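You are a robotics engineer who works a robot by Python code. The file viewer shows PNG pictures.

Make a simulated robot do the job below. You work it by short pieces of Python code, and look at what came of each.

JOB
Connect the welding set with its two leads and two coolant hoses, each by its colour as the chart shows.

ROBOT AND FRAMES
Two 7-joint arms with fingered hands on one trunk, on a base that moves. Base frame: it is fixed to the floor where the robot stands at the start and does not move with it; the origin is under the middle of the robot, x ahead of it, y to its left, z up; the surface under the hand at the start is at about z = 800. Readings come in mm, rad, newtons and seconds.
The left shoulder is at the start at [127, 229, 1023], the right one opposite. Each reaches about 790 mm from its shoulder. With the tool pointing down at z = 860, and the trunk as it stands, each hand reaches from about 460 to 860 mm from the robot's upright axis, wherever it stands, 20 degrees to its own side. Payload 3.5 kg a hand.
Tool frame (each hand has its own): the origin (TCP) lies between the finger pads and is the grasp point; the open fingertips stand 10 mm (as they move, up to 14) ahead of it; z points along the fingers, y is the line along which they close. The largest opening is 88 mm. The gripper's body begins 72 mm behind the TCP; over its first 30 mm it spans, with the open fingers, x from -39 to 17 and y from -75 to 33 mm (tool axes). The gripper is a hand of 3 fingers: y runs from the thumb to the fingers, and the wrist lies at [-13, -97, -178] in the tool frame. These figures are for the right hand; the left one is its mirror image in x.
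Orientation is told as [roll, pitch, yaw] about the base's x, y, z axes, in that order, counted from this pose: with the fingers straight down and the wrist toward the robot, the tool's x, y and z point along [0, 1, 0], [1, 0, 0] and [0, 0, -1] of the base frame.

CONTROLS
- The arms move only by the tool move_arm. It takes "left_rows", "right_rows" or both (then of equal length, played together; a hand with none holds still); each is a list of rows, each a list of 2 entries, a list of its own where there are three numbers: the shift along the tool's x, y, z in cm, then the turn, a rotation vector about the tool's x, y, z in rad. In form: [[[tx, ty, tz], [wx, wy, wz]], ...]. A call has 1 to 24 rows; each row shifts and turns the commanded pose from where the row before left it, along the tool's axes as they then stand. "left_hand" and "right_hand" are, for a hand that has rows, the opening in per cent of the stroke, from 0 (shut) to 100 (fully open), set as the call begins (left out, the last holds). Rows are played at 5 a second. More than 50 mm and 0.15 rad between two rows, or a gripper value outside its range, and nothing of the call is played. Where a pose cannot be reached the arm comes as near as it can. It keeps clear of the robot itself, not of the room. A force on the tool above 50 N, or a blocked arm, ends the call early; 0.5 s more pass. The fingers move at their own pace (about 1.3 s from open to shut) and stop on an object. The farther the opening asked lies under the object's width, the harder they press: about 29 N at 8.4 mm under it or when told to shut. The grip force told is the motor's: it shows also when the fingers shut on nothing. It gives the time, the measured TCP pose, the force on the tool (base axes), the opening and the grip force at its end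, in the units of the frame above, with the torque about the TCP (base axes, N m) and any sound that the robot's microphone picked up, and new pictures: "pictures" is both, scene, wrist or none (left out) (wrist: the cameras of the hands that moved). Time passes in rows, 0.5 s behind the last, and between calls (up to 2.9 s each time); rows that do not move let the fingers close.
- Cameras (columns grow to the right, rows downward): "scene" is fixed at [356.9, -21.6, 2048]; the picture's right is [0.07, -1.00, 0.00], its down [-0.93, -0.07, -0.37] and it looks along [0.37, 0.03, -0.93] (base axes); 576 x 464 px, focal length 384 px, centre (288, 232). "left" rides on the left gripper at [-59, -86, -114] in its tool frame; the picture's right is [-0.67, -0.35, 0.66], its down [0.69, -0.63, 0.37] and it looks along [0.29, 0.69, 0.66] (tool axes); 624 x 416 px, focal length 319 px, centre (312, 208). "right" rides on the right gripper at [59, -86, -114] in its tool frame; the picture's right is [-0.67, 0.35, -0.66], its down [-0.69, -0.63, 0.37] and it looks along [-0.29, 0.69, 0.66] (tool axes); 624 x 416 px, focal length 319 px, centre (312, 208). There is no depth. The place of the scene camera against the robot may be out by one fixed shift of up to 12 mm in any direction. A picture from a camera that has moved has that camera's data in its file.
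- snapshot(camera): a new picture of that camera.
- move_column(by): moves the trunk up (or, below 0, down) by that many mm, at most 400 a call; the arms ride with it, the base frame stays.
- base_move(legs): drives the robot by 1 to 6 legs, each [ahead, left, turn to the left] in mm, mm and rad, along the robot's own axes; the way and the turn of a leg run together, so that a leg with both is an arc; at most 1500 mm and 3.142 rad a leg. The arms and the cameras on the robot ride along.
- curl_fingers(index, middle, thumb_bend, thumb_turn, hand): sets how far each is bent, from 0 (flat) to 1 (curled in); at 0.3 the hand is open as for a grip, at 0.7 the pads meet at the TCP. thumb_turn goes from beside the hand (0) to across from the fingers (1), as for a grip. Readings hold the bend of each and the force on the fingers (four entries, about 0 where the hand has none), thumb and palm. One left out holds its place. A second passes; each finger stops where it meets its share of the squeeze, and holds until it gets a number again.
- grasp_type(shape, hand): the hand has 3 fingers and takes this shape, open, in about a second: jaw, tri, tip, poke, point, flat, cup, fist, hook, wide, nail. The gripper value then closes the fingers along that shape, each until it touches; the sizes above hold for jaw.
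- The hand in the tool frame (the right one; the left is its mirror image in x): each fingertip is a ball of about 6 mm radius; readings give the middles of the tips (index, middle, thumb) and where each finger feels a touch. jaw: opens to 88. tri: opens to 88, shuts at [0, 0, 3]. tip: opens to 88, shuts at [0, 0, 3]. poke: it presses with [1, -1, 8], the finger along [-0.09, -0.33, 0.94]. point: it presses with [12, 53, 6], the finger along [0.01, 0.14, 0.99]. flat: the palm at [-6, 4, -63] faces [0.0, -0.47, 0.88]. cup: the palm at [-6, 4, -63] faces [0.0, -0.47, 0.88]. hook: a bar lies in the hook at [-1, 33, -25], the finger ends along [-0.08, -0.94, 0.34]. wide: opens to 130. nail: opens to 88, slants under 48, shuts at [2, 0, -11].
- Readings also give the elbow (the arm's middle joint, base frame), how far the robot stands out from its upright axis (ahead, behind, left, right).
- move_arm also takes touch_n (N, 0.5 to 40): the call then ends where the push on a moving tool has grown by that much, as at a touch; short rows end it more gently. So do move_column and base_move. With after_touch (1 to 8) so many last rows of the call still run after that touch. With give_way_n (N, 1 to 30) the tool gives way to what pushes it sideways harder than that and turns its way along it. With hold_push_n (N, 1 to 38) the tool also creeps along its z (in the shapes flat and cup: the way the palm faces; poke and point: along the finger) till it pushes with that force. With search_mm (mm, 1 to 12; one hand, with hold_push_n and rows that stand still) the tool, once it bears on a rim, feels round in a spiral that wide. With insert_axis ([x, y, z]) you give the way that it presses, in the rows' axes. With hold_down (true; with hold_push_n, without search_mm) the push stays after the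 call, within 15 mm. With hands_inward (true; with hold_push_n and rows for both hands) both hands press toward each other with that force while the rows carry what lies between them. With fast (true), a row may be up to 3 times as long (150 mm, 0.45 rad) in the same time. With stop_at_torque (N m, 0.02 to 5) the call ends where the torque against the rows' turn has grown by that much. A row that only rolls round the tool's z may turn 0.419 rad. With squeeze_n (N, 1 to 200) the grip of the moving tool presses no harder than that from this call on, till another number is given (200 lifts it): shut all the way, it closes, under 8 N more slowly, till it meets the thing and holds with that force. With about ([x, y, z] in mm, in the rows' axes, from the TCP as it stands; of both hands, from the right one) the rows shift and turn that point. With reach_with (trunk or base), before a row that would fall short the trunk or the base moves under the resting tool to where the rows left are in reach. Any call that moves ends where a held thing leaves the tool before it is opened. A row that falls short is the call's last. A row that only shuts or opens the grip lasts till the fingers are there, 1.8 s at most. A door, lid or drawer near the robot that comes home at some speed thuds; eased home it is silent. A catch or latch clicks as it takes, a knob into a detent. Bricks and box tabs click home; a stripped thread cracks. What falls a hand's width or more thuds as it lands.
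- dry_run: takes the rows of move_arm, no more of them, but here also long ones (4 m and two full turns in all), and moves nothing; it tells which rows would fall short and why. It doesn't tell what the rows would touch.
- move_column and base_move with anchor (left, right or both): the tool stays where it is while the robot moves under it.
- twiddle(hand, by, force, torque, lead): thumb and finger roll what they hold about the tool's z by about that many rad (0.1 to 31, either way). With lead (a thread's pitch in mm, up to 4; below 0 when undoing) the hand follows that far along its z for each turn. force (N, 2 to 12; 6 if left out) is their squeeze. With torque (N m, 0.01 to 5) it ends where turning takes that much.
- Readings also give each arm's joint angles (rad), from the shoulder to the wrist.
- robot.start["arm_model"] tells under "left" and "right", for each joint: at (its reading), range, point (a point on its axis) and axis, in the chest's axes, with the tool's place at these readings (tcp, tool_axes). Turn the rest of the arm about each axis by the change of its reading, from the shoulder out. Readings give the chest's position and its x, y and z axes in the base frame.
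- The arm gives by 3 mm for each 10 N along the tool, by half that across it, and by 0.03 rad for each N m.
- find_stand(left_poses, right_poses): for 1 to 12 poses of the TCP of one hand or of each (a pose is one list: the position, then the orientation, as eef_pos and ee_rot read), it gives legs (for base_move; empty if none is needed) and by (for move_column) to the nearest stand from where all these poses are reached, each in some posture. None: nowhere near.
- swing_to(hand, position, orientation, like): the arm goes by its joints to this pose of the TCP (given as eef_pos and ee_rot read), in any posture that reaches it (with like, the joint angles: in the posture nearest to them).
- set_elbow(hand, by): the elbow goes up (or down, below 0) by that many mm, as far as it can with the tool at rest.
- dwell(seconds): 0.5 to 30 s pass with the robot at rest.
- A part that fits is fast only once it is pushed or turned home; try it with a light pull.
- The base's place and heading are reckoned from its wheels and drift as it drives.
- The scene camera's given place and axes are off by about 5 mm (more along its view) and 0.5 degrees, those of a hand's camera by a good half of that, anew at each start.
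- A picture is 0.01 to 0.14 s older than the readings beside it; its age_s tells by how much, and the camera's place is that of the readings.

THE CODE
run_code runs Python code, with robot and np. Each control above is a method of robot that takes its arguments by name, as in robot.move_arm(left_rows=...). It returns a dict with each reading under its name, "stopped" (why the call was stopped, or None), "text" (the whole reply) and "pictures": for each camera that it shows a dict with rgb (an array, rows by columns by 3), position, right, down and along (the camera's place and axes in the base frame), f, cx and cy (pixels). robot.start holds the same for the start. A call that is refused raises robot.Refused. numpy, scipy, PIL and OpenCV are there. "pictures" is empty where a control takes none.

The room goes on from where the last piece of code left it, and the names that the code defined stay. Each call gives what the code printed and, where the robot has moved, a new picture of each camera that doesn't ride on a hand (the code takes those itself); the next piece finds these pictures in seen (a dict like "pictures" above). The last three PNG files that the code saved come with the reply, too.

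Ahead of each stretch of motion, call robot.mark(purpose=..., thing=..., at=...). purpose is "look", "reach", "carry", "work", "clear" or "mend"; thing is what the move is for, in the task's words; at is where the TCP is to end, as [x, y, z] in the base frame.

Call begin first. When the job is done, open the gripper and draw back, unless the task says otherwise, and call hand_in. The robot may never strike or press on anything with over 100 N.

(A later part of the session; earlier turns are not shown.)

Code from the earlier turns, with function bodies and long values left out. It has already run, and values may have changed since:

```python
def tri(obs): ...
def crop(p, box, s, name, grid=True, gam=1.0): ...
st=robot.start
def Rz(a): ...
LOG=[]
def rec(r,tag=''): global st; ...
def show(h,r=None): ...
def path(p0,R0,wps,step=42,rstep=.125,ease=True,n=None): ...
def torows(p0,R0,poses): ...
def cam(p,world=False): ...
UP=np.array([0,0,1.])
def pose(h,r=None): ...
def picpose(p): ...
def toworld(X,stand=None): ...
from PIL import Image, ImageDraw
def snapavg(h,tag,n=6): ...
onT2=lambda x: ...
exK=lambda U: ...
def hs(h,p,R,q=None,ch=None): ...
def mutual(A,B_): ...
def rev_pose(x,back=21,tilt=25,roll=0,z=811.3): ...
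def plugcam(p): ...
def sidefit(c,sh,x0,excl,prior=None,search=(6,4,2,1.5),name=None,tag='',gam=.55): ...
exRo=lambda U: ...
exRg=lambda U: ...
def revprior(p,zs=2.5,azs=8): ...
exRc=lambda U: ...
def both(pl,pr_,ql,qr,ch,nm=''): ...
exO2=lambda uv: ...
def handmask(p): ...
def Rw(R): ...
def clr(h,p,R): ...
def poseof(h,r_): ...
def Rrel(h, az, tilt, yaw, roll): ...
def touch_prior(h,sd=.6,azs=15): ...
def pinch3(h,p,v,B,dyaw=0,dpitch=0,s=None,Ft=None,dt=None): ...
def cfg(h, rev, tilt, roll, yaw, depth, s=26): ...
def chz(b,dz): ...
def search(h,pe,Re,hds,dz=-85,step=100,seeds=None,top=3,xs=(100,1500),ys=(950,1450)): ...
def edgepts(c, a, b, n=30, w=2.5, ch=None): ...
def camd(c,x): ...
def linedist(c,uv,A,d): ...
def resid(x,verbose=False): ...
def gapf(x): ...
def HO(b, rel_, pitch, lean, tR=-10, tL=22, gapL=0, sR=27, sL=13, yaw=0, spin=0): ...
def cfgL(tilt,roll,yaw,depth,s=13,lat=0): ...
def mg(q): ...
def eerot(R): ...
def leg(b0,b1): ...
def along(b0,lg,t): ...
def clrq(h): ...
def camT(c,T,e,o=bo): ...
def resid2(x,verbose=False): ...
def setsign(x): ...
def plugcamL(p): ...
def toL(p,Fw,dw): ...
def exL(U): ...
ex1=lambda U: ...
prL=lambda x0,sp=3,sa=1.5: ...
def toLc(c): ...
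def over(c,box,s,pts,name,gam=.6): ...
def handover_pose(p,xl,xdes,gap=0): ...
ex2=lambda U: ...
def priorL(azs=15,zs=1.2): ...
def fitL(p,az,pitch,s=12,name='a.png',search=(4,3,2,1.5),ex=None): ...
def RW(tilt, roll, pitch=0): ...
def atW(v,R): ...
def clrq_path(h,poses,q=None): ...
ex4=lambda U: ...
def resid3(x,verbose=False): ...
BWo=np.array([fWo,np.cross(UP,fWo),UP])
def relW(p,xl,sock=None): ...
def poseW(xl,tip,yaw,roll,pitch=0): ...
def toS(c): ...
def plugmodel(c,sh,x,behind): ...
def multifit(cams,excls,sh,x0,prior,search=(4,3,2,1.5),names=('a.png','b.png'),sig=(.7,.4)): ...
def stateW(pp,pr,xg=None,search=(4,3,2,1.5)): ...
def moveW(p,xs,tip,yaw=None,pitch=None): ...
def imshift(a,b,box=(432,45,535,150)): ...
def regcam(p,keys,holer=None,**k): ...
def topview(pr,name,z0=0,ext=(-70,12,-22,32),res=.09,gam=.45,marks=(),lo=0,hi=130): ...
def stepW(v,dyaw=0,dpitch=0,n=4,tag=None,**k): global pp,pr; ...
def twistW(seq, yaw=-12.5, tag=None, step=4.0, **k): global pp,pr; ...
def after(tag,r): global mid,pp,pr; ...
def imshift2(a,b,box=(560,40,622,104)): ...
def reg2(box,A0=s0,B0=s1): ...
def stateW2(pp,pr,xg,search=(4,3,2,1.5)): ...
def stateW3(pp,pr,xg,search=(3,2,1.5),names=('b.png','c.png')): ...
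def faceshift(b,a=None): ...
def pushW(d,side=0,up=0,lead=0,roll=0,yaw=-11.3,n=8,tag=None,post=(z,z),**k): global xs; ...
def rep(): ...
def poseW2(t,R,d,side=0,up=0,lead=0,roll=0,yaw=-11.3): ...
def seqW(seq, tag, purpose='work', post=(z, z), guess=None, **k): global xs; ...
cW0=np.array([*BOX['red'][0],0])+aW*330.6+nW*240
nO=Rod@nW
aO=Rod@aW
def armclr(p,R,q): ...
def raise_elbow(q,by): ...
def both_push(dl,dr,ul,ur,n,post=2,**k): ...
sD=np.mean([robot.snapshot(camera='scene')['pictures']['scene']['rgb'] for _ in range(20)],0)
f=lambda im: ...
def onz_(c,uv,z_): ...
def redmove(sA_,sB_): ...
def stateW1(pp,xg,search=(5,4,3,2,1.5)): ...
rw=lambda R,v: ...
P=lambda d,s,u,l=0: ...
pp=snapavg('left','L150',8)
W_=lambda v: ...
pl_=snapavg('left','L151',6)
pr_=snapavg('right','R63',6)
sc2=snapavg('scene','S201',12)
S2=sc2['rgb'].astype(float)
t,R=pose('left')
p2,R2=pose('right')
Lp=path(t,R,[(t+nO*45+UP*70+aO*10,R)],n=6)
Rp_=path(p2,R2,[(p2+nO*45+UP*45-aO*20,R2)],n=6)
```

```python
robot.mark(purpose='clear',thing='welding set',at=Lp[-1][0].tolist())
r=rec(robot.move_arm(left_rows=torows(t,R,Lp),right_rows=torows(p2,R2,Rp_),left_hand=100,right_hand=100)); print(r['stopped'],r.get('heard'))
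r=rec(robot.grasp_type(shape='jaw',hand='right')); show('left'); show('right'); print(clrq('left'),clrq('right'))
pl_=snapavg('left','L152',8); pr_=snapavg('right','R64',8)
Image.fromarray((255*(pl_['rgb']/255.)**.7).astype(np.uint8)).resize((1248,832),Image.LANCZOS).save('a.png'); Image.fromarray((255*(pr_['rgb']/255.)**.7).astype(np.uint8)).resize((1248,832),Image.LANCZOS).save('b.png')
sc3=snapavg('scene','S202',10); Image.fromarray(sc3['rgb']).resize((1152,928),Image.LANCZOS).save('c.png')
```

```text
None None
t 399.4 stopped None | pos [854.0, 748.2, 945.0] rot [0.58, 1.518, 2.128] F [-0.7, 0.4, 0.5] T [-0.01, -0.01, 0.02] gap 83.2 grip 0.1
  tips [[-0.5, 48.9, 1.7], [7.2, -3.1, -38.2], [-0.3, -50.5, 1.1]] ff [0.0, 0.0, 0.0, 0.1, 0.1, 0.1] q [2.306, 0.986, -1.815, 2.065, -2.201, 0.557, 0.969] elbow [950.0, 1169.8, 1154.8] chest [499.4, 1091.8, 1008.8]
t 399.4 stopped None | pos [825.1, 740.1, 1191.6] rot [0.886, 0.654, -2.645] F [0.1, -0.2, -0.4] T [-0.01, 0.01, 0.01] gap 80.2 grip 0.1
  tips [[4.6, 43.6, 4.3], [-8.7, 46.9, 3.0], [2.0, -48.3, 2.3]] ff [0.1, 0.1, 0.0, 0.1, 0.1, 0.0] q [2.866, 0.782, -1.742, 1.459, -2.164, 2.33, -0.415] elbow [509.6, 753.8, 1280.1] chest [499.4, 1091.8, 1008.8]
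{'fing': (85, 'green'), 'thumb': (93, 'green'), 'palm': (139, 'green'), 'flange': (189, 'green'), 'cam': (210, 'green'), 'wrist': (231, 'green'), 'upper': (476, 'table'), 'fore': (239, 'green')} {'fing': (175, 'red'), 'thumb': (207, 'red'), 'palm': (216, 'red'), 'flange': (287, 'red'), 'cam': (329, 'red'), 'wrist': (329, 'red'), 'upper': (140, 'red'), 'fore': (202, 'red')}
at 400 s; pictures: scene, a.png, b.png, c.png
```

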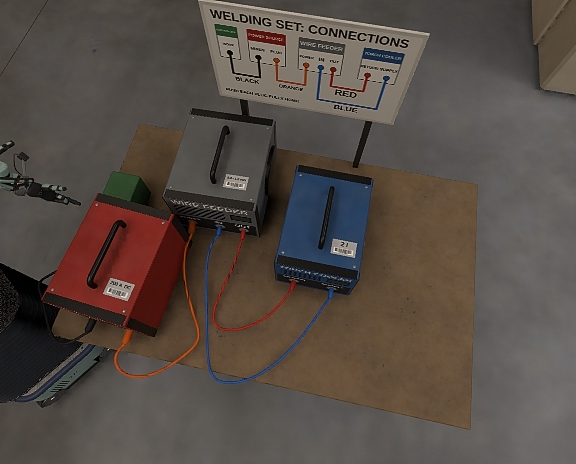

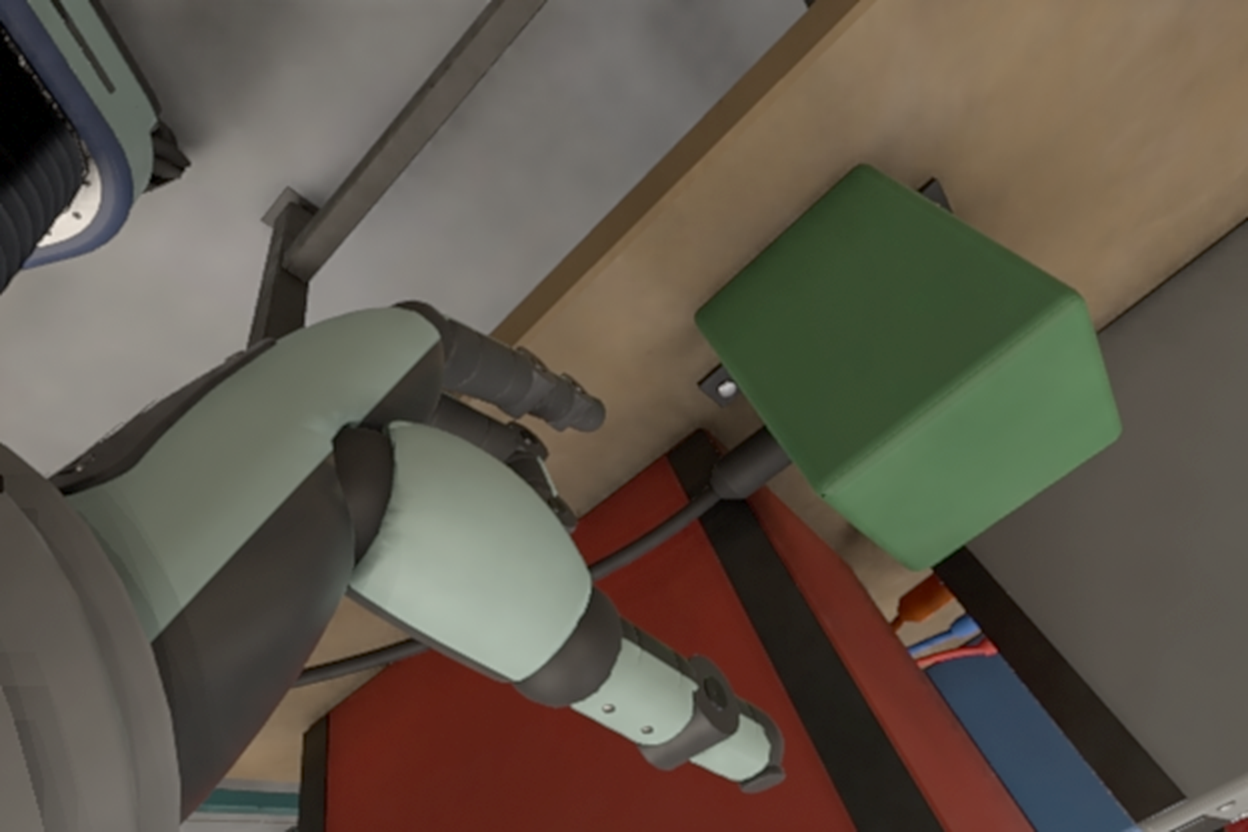

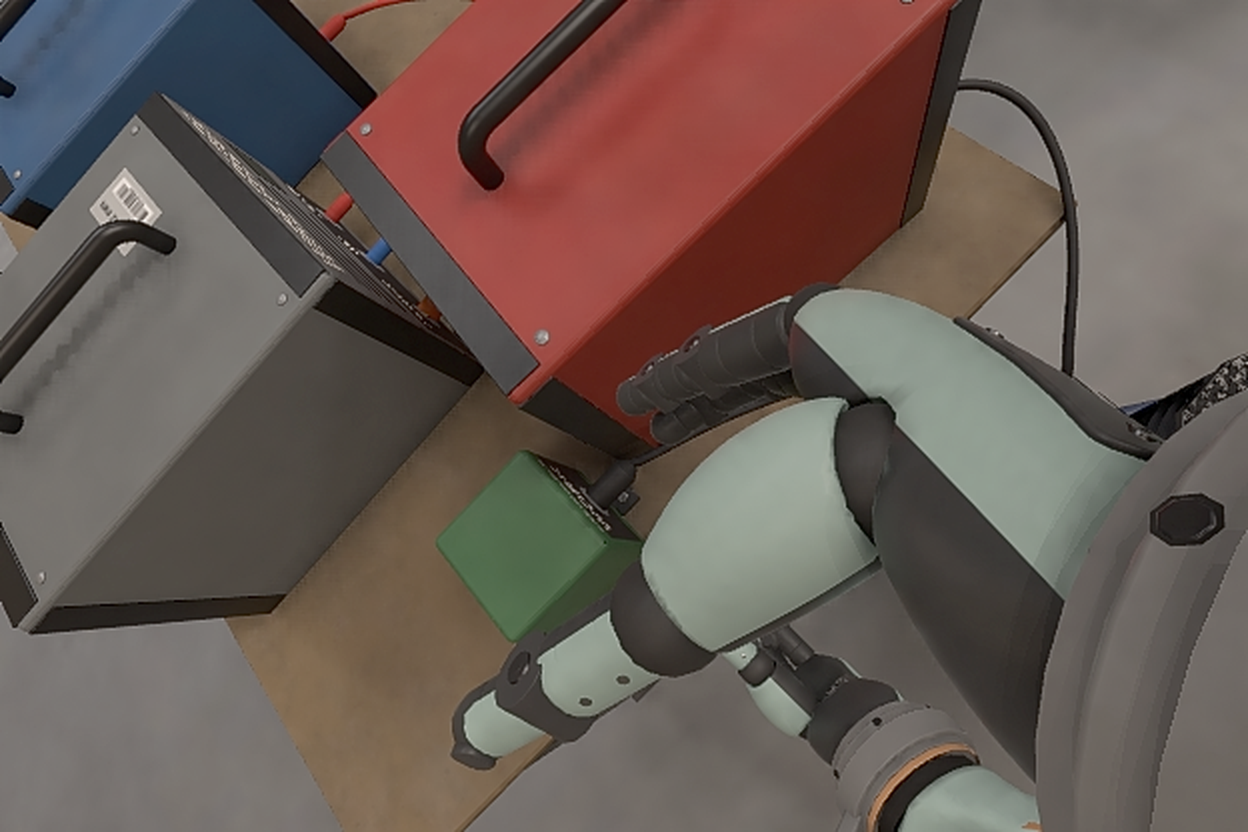

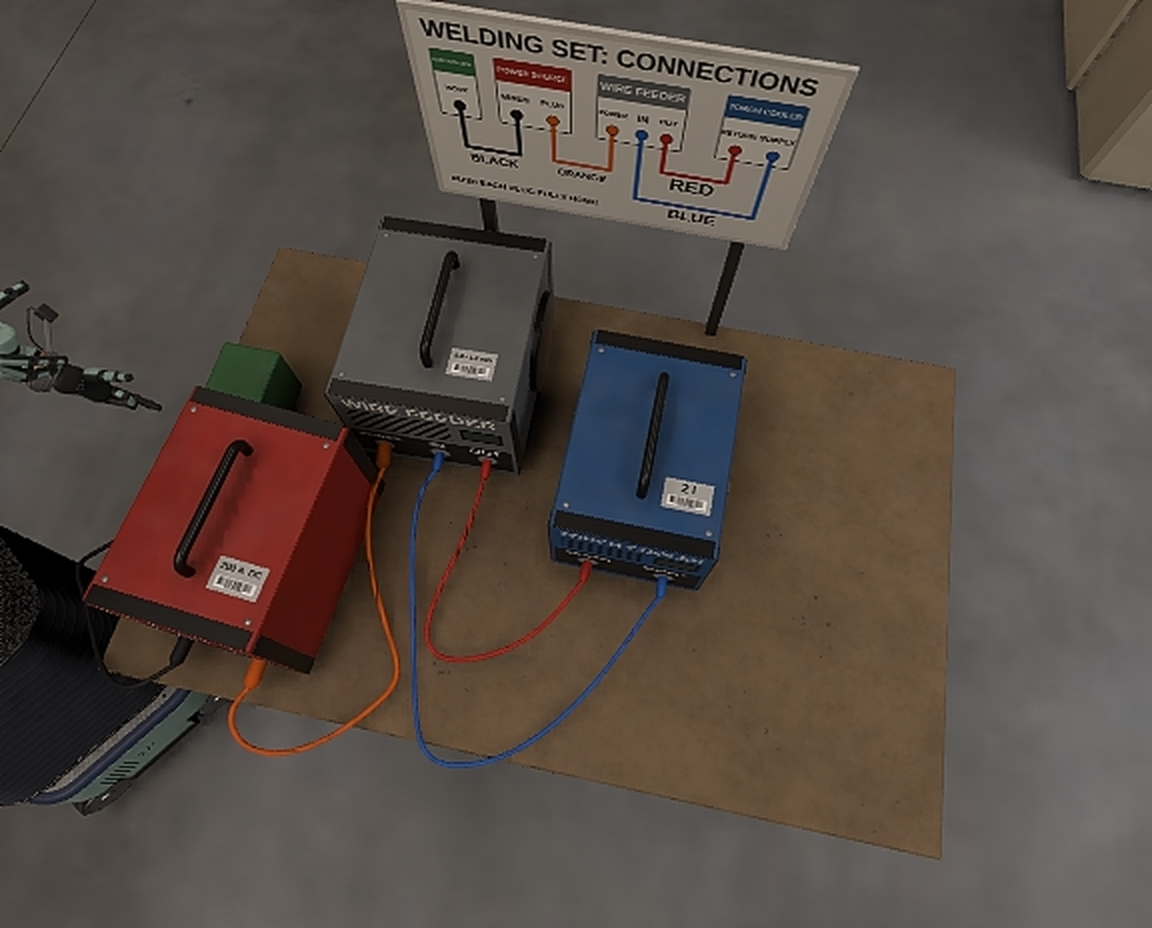

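```python
crop(pr_,(270,215,340,275),12,'a.png',gam=.5); crop(pl_,(430,275,510,345),12,'b.png',gam=.5); crop(pr_,(155,90,235,170),12,'c.png',gam=.5)
print([(r['t'],r['heard']) for _,r in LOG if r.get('heard')])
```

```text
[(44.2, 'snap'), (68.2, 'snap'), (99.4, 'snap'), (125.6, 'snap'), (160.3, 'snap'), (202.6, 'snap'), (259.0, 'snap'), (392.5, 'snap')]
at 400 s; pictures: a.png, b.png, c.png
```

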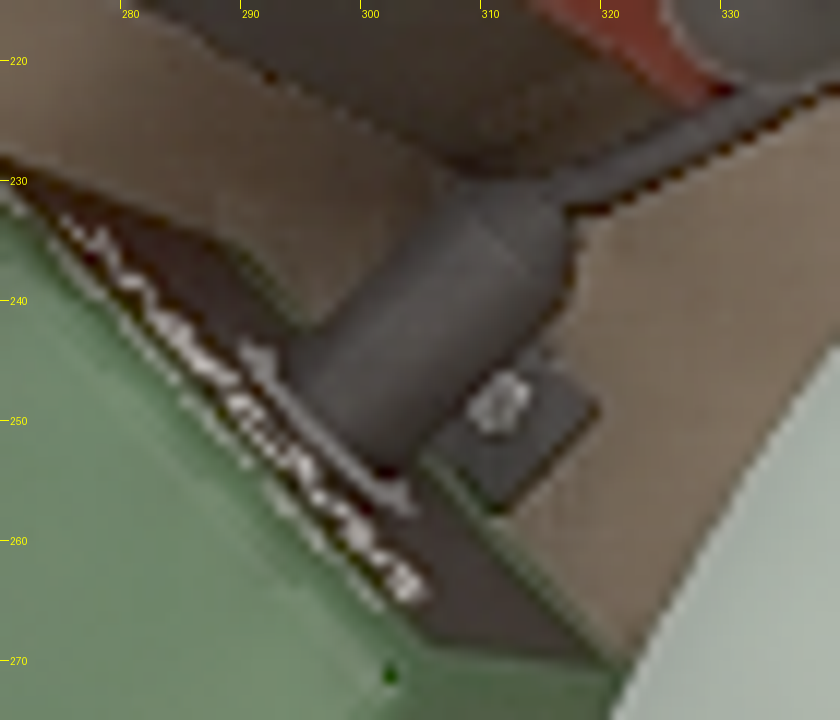

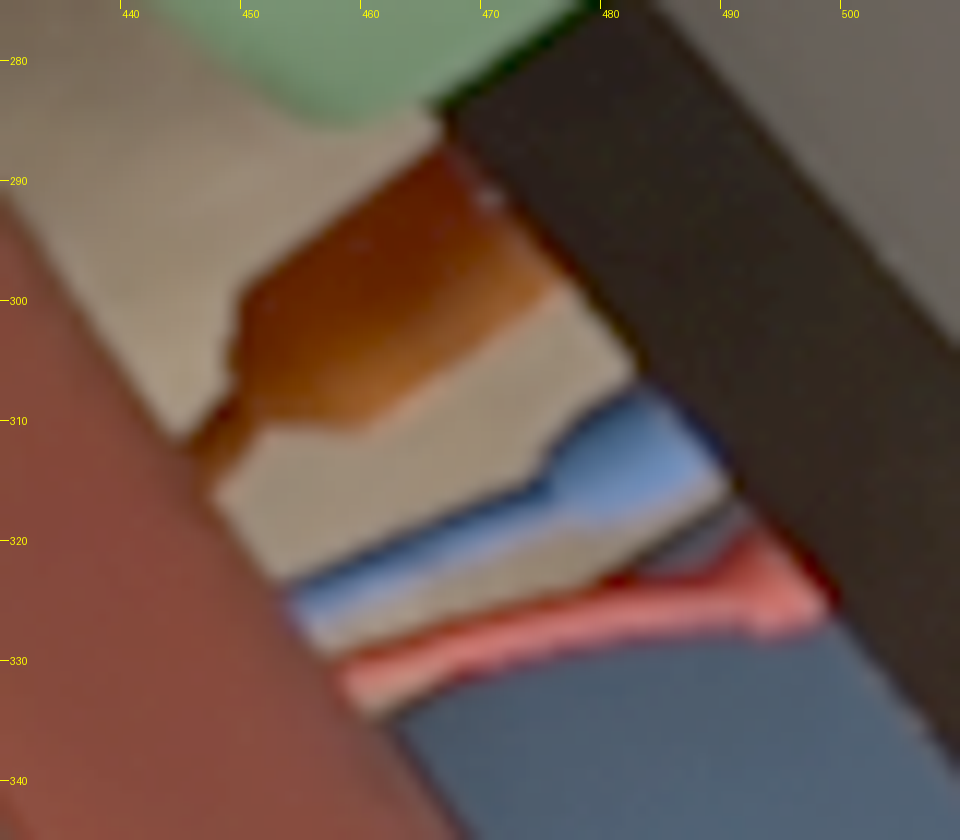

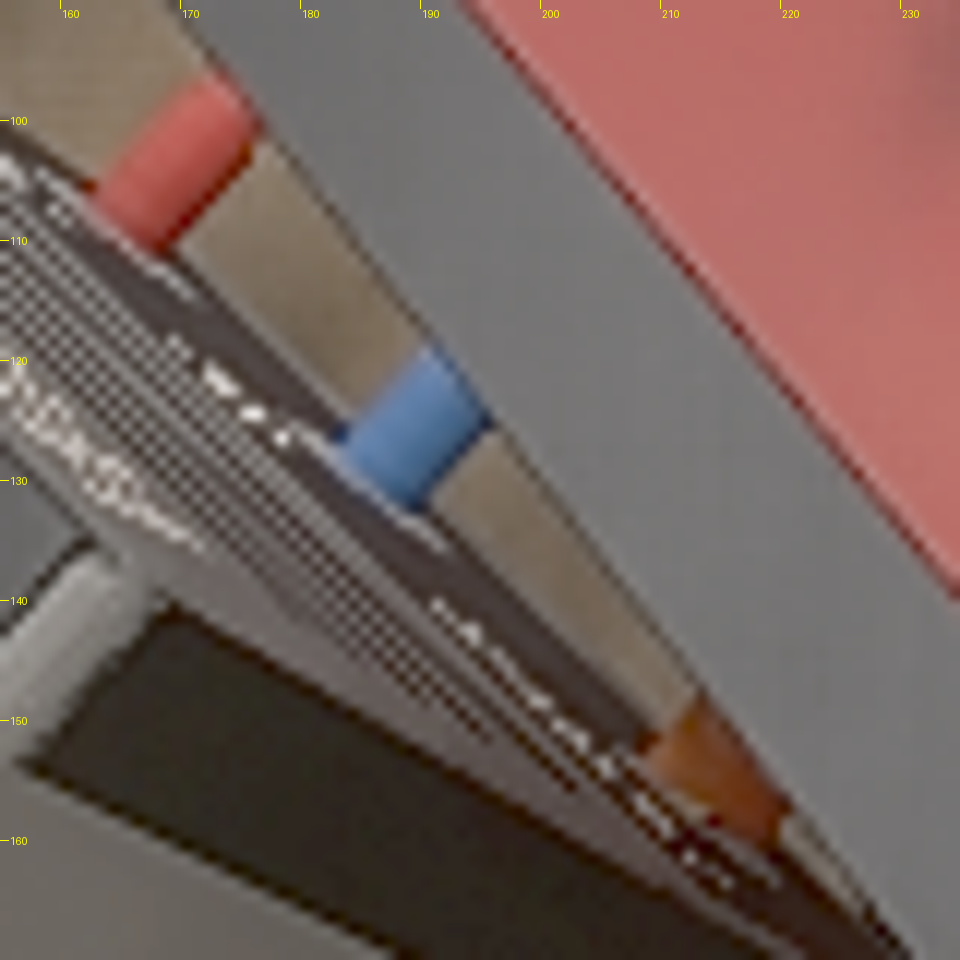

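Request:
hand_in()

```text
Handed in.
```

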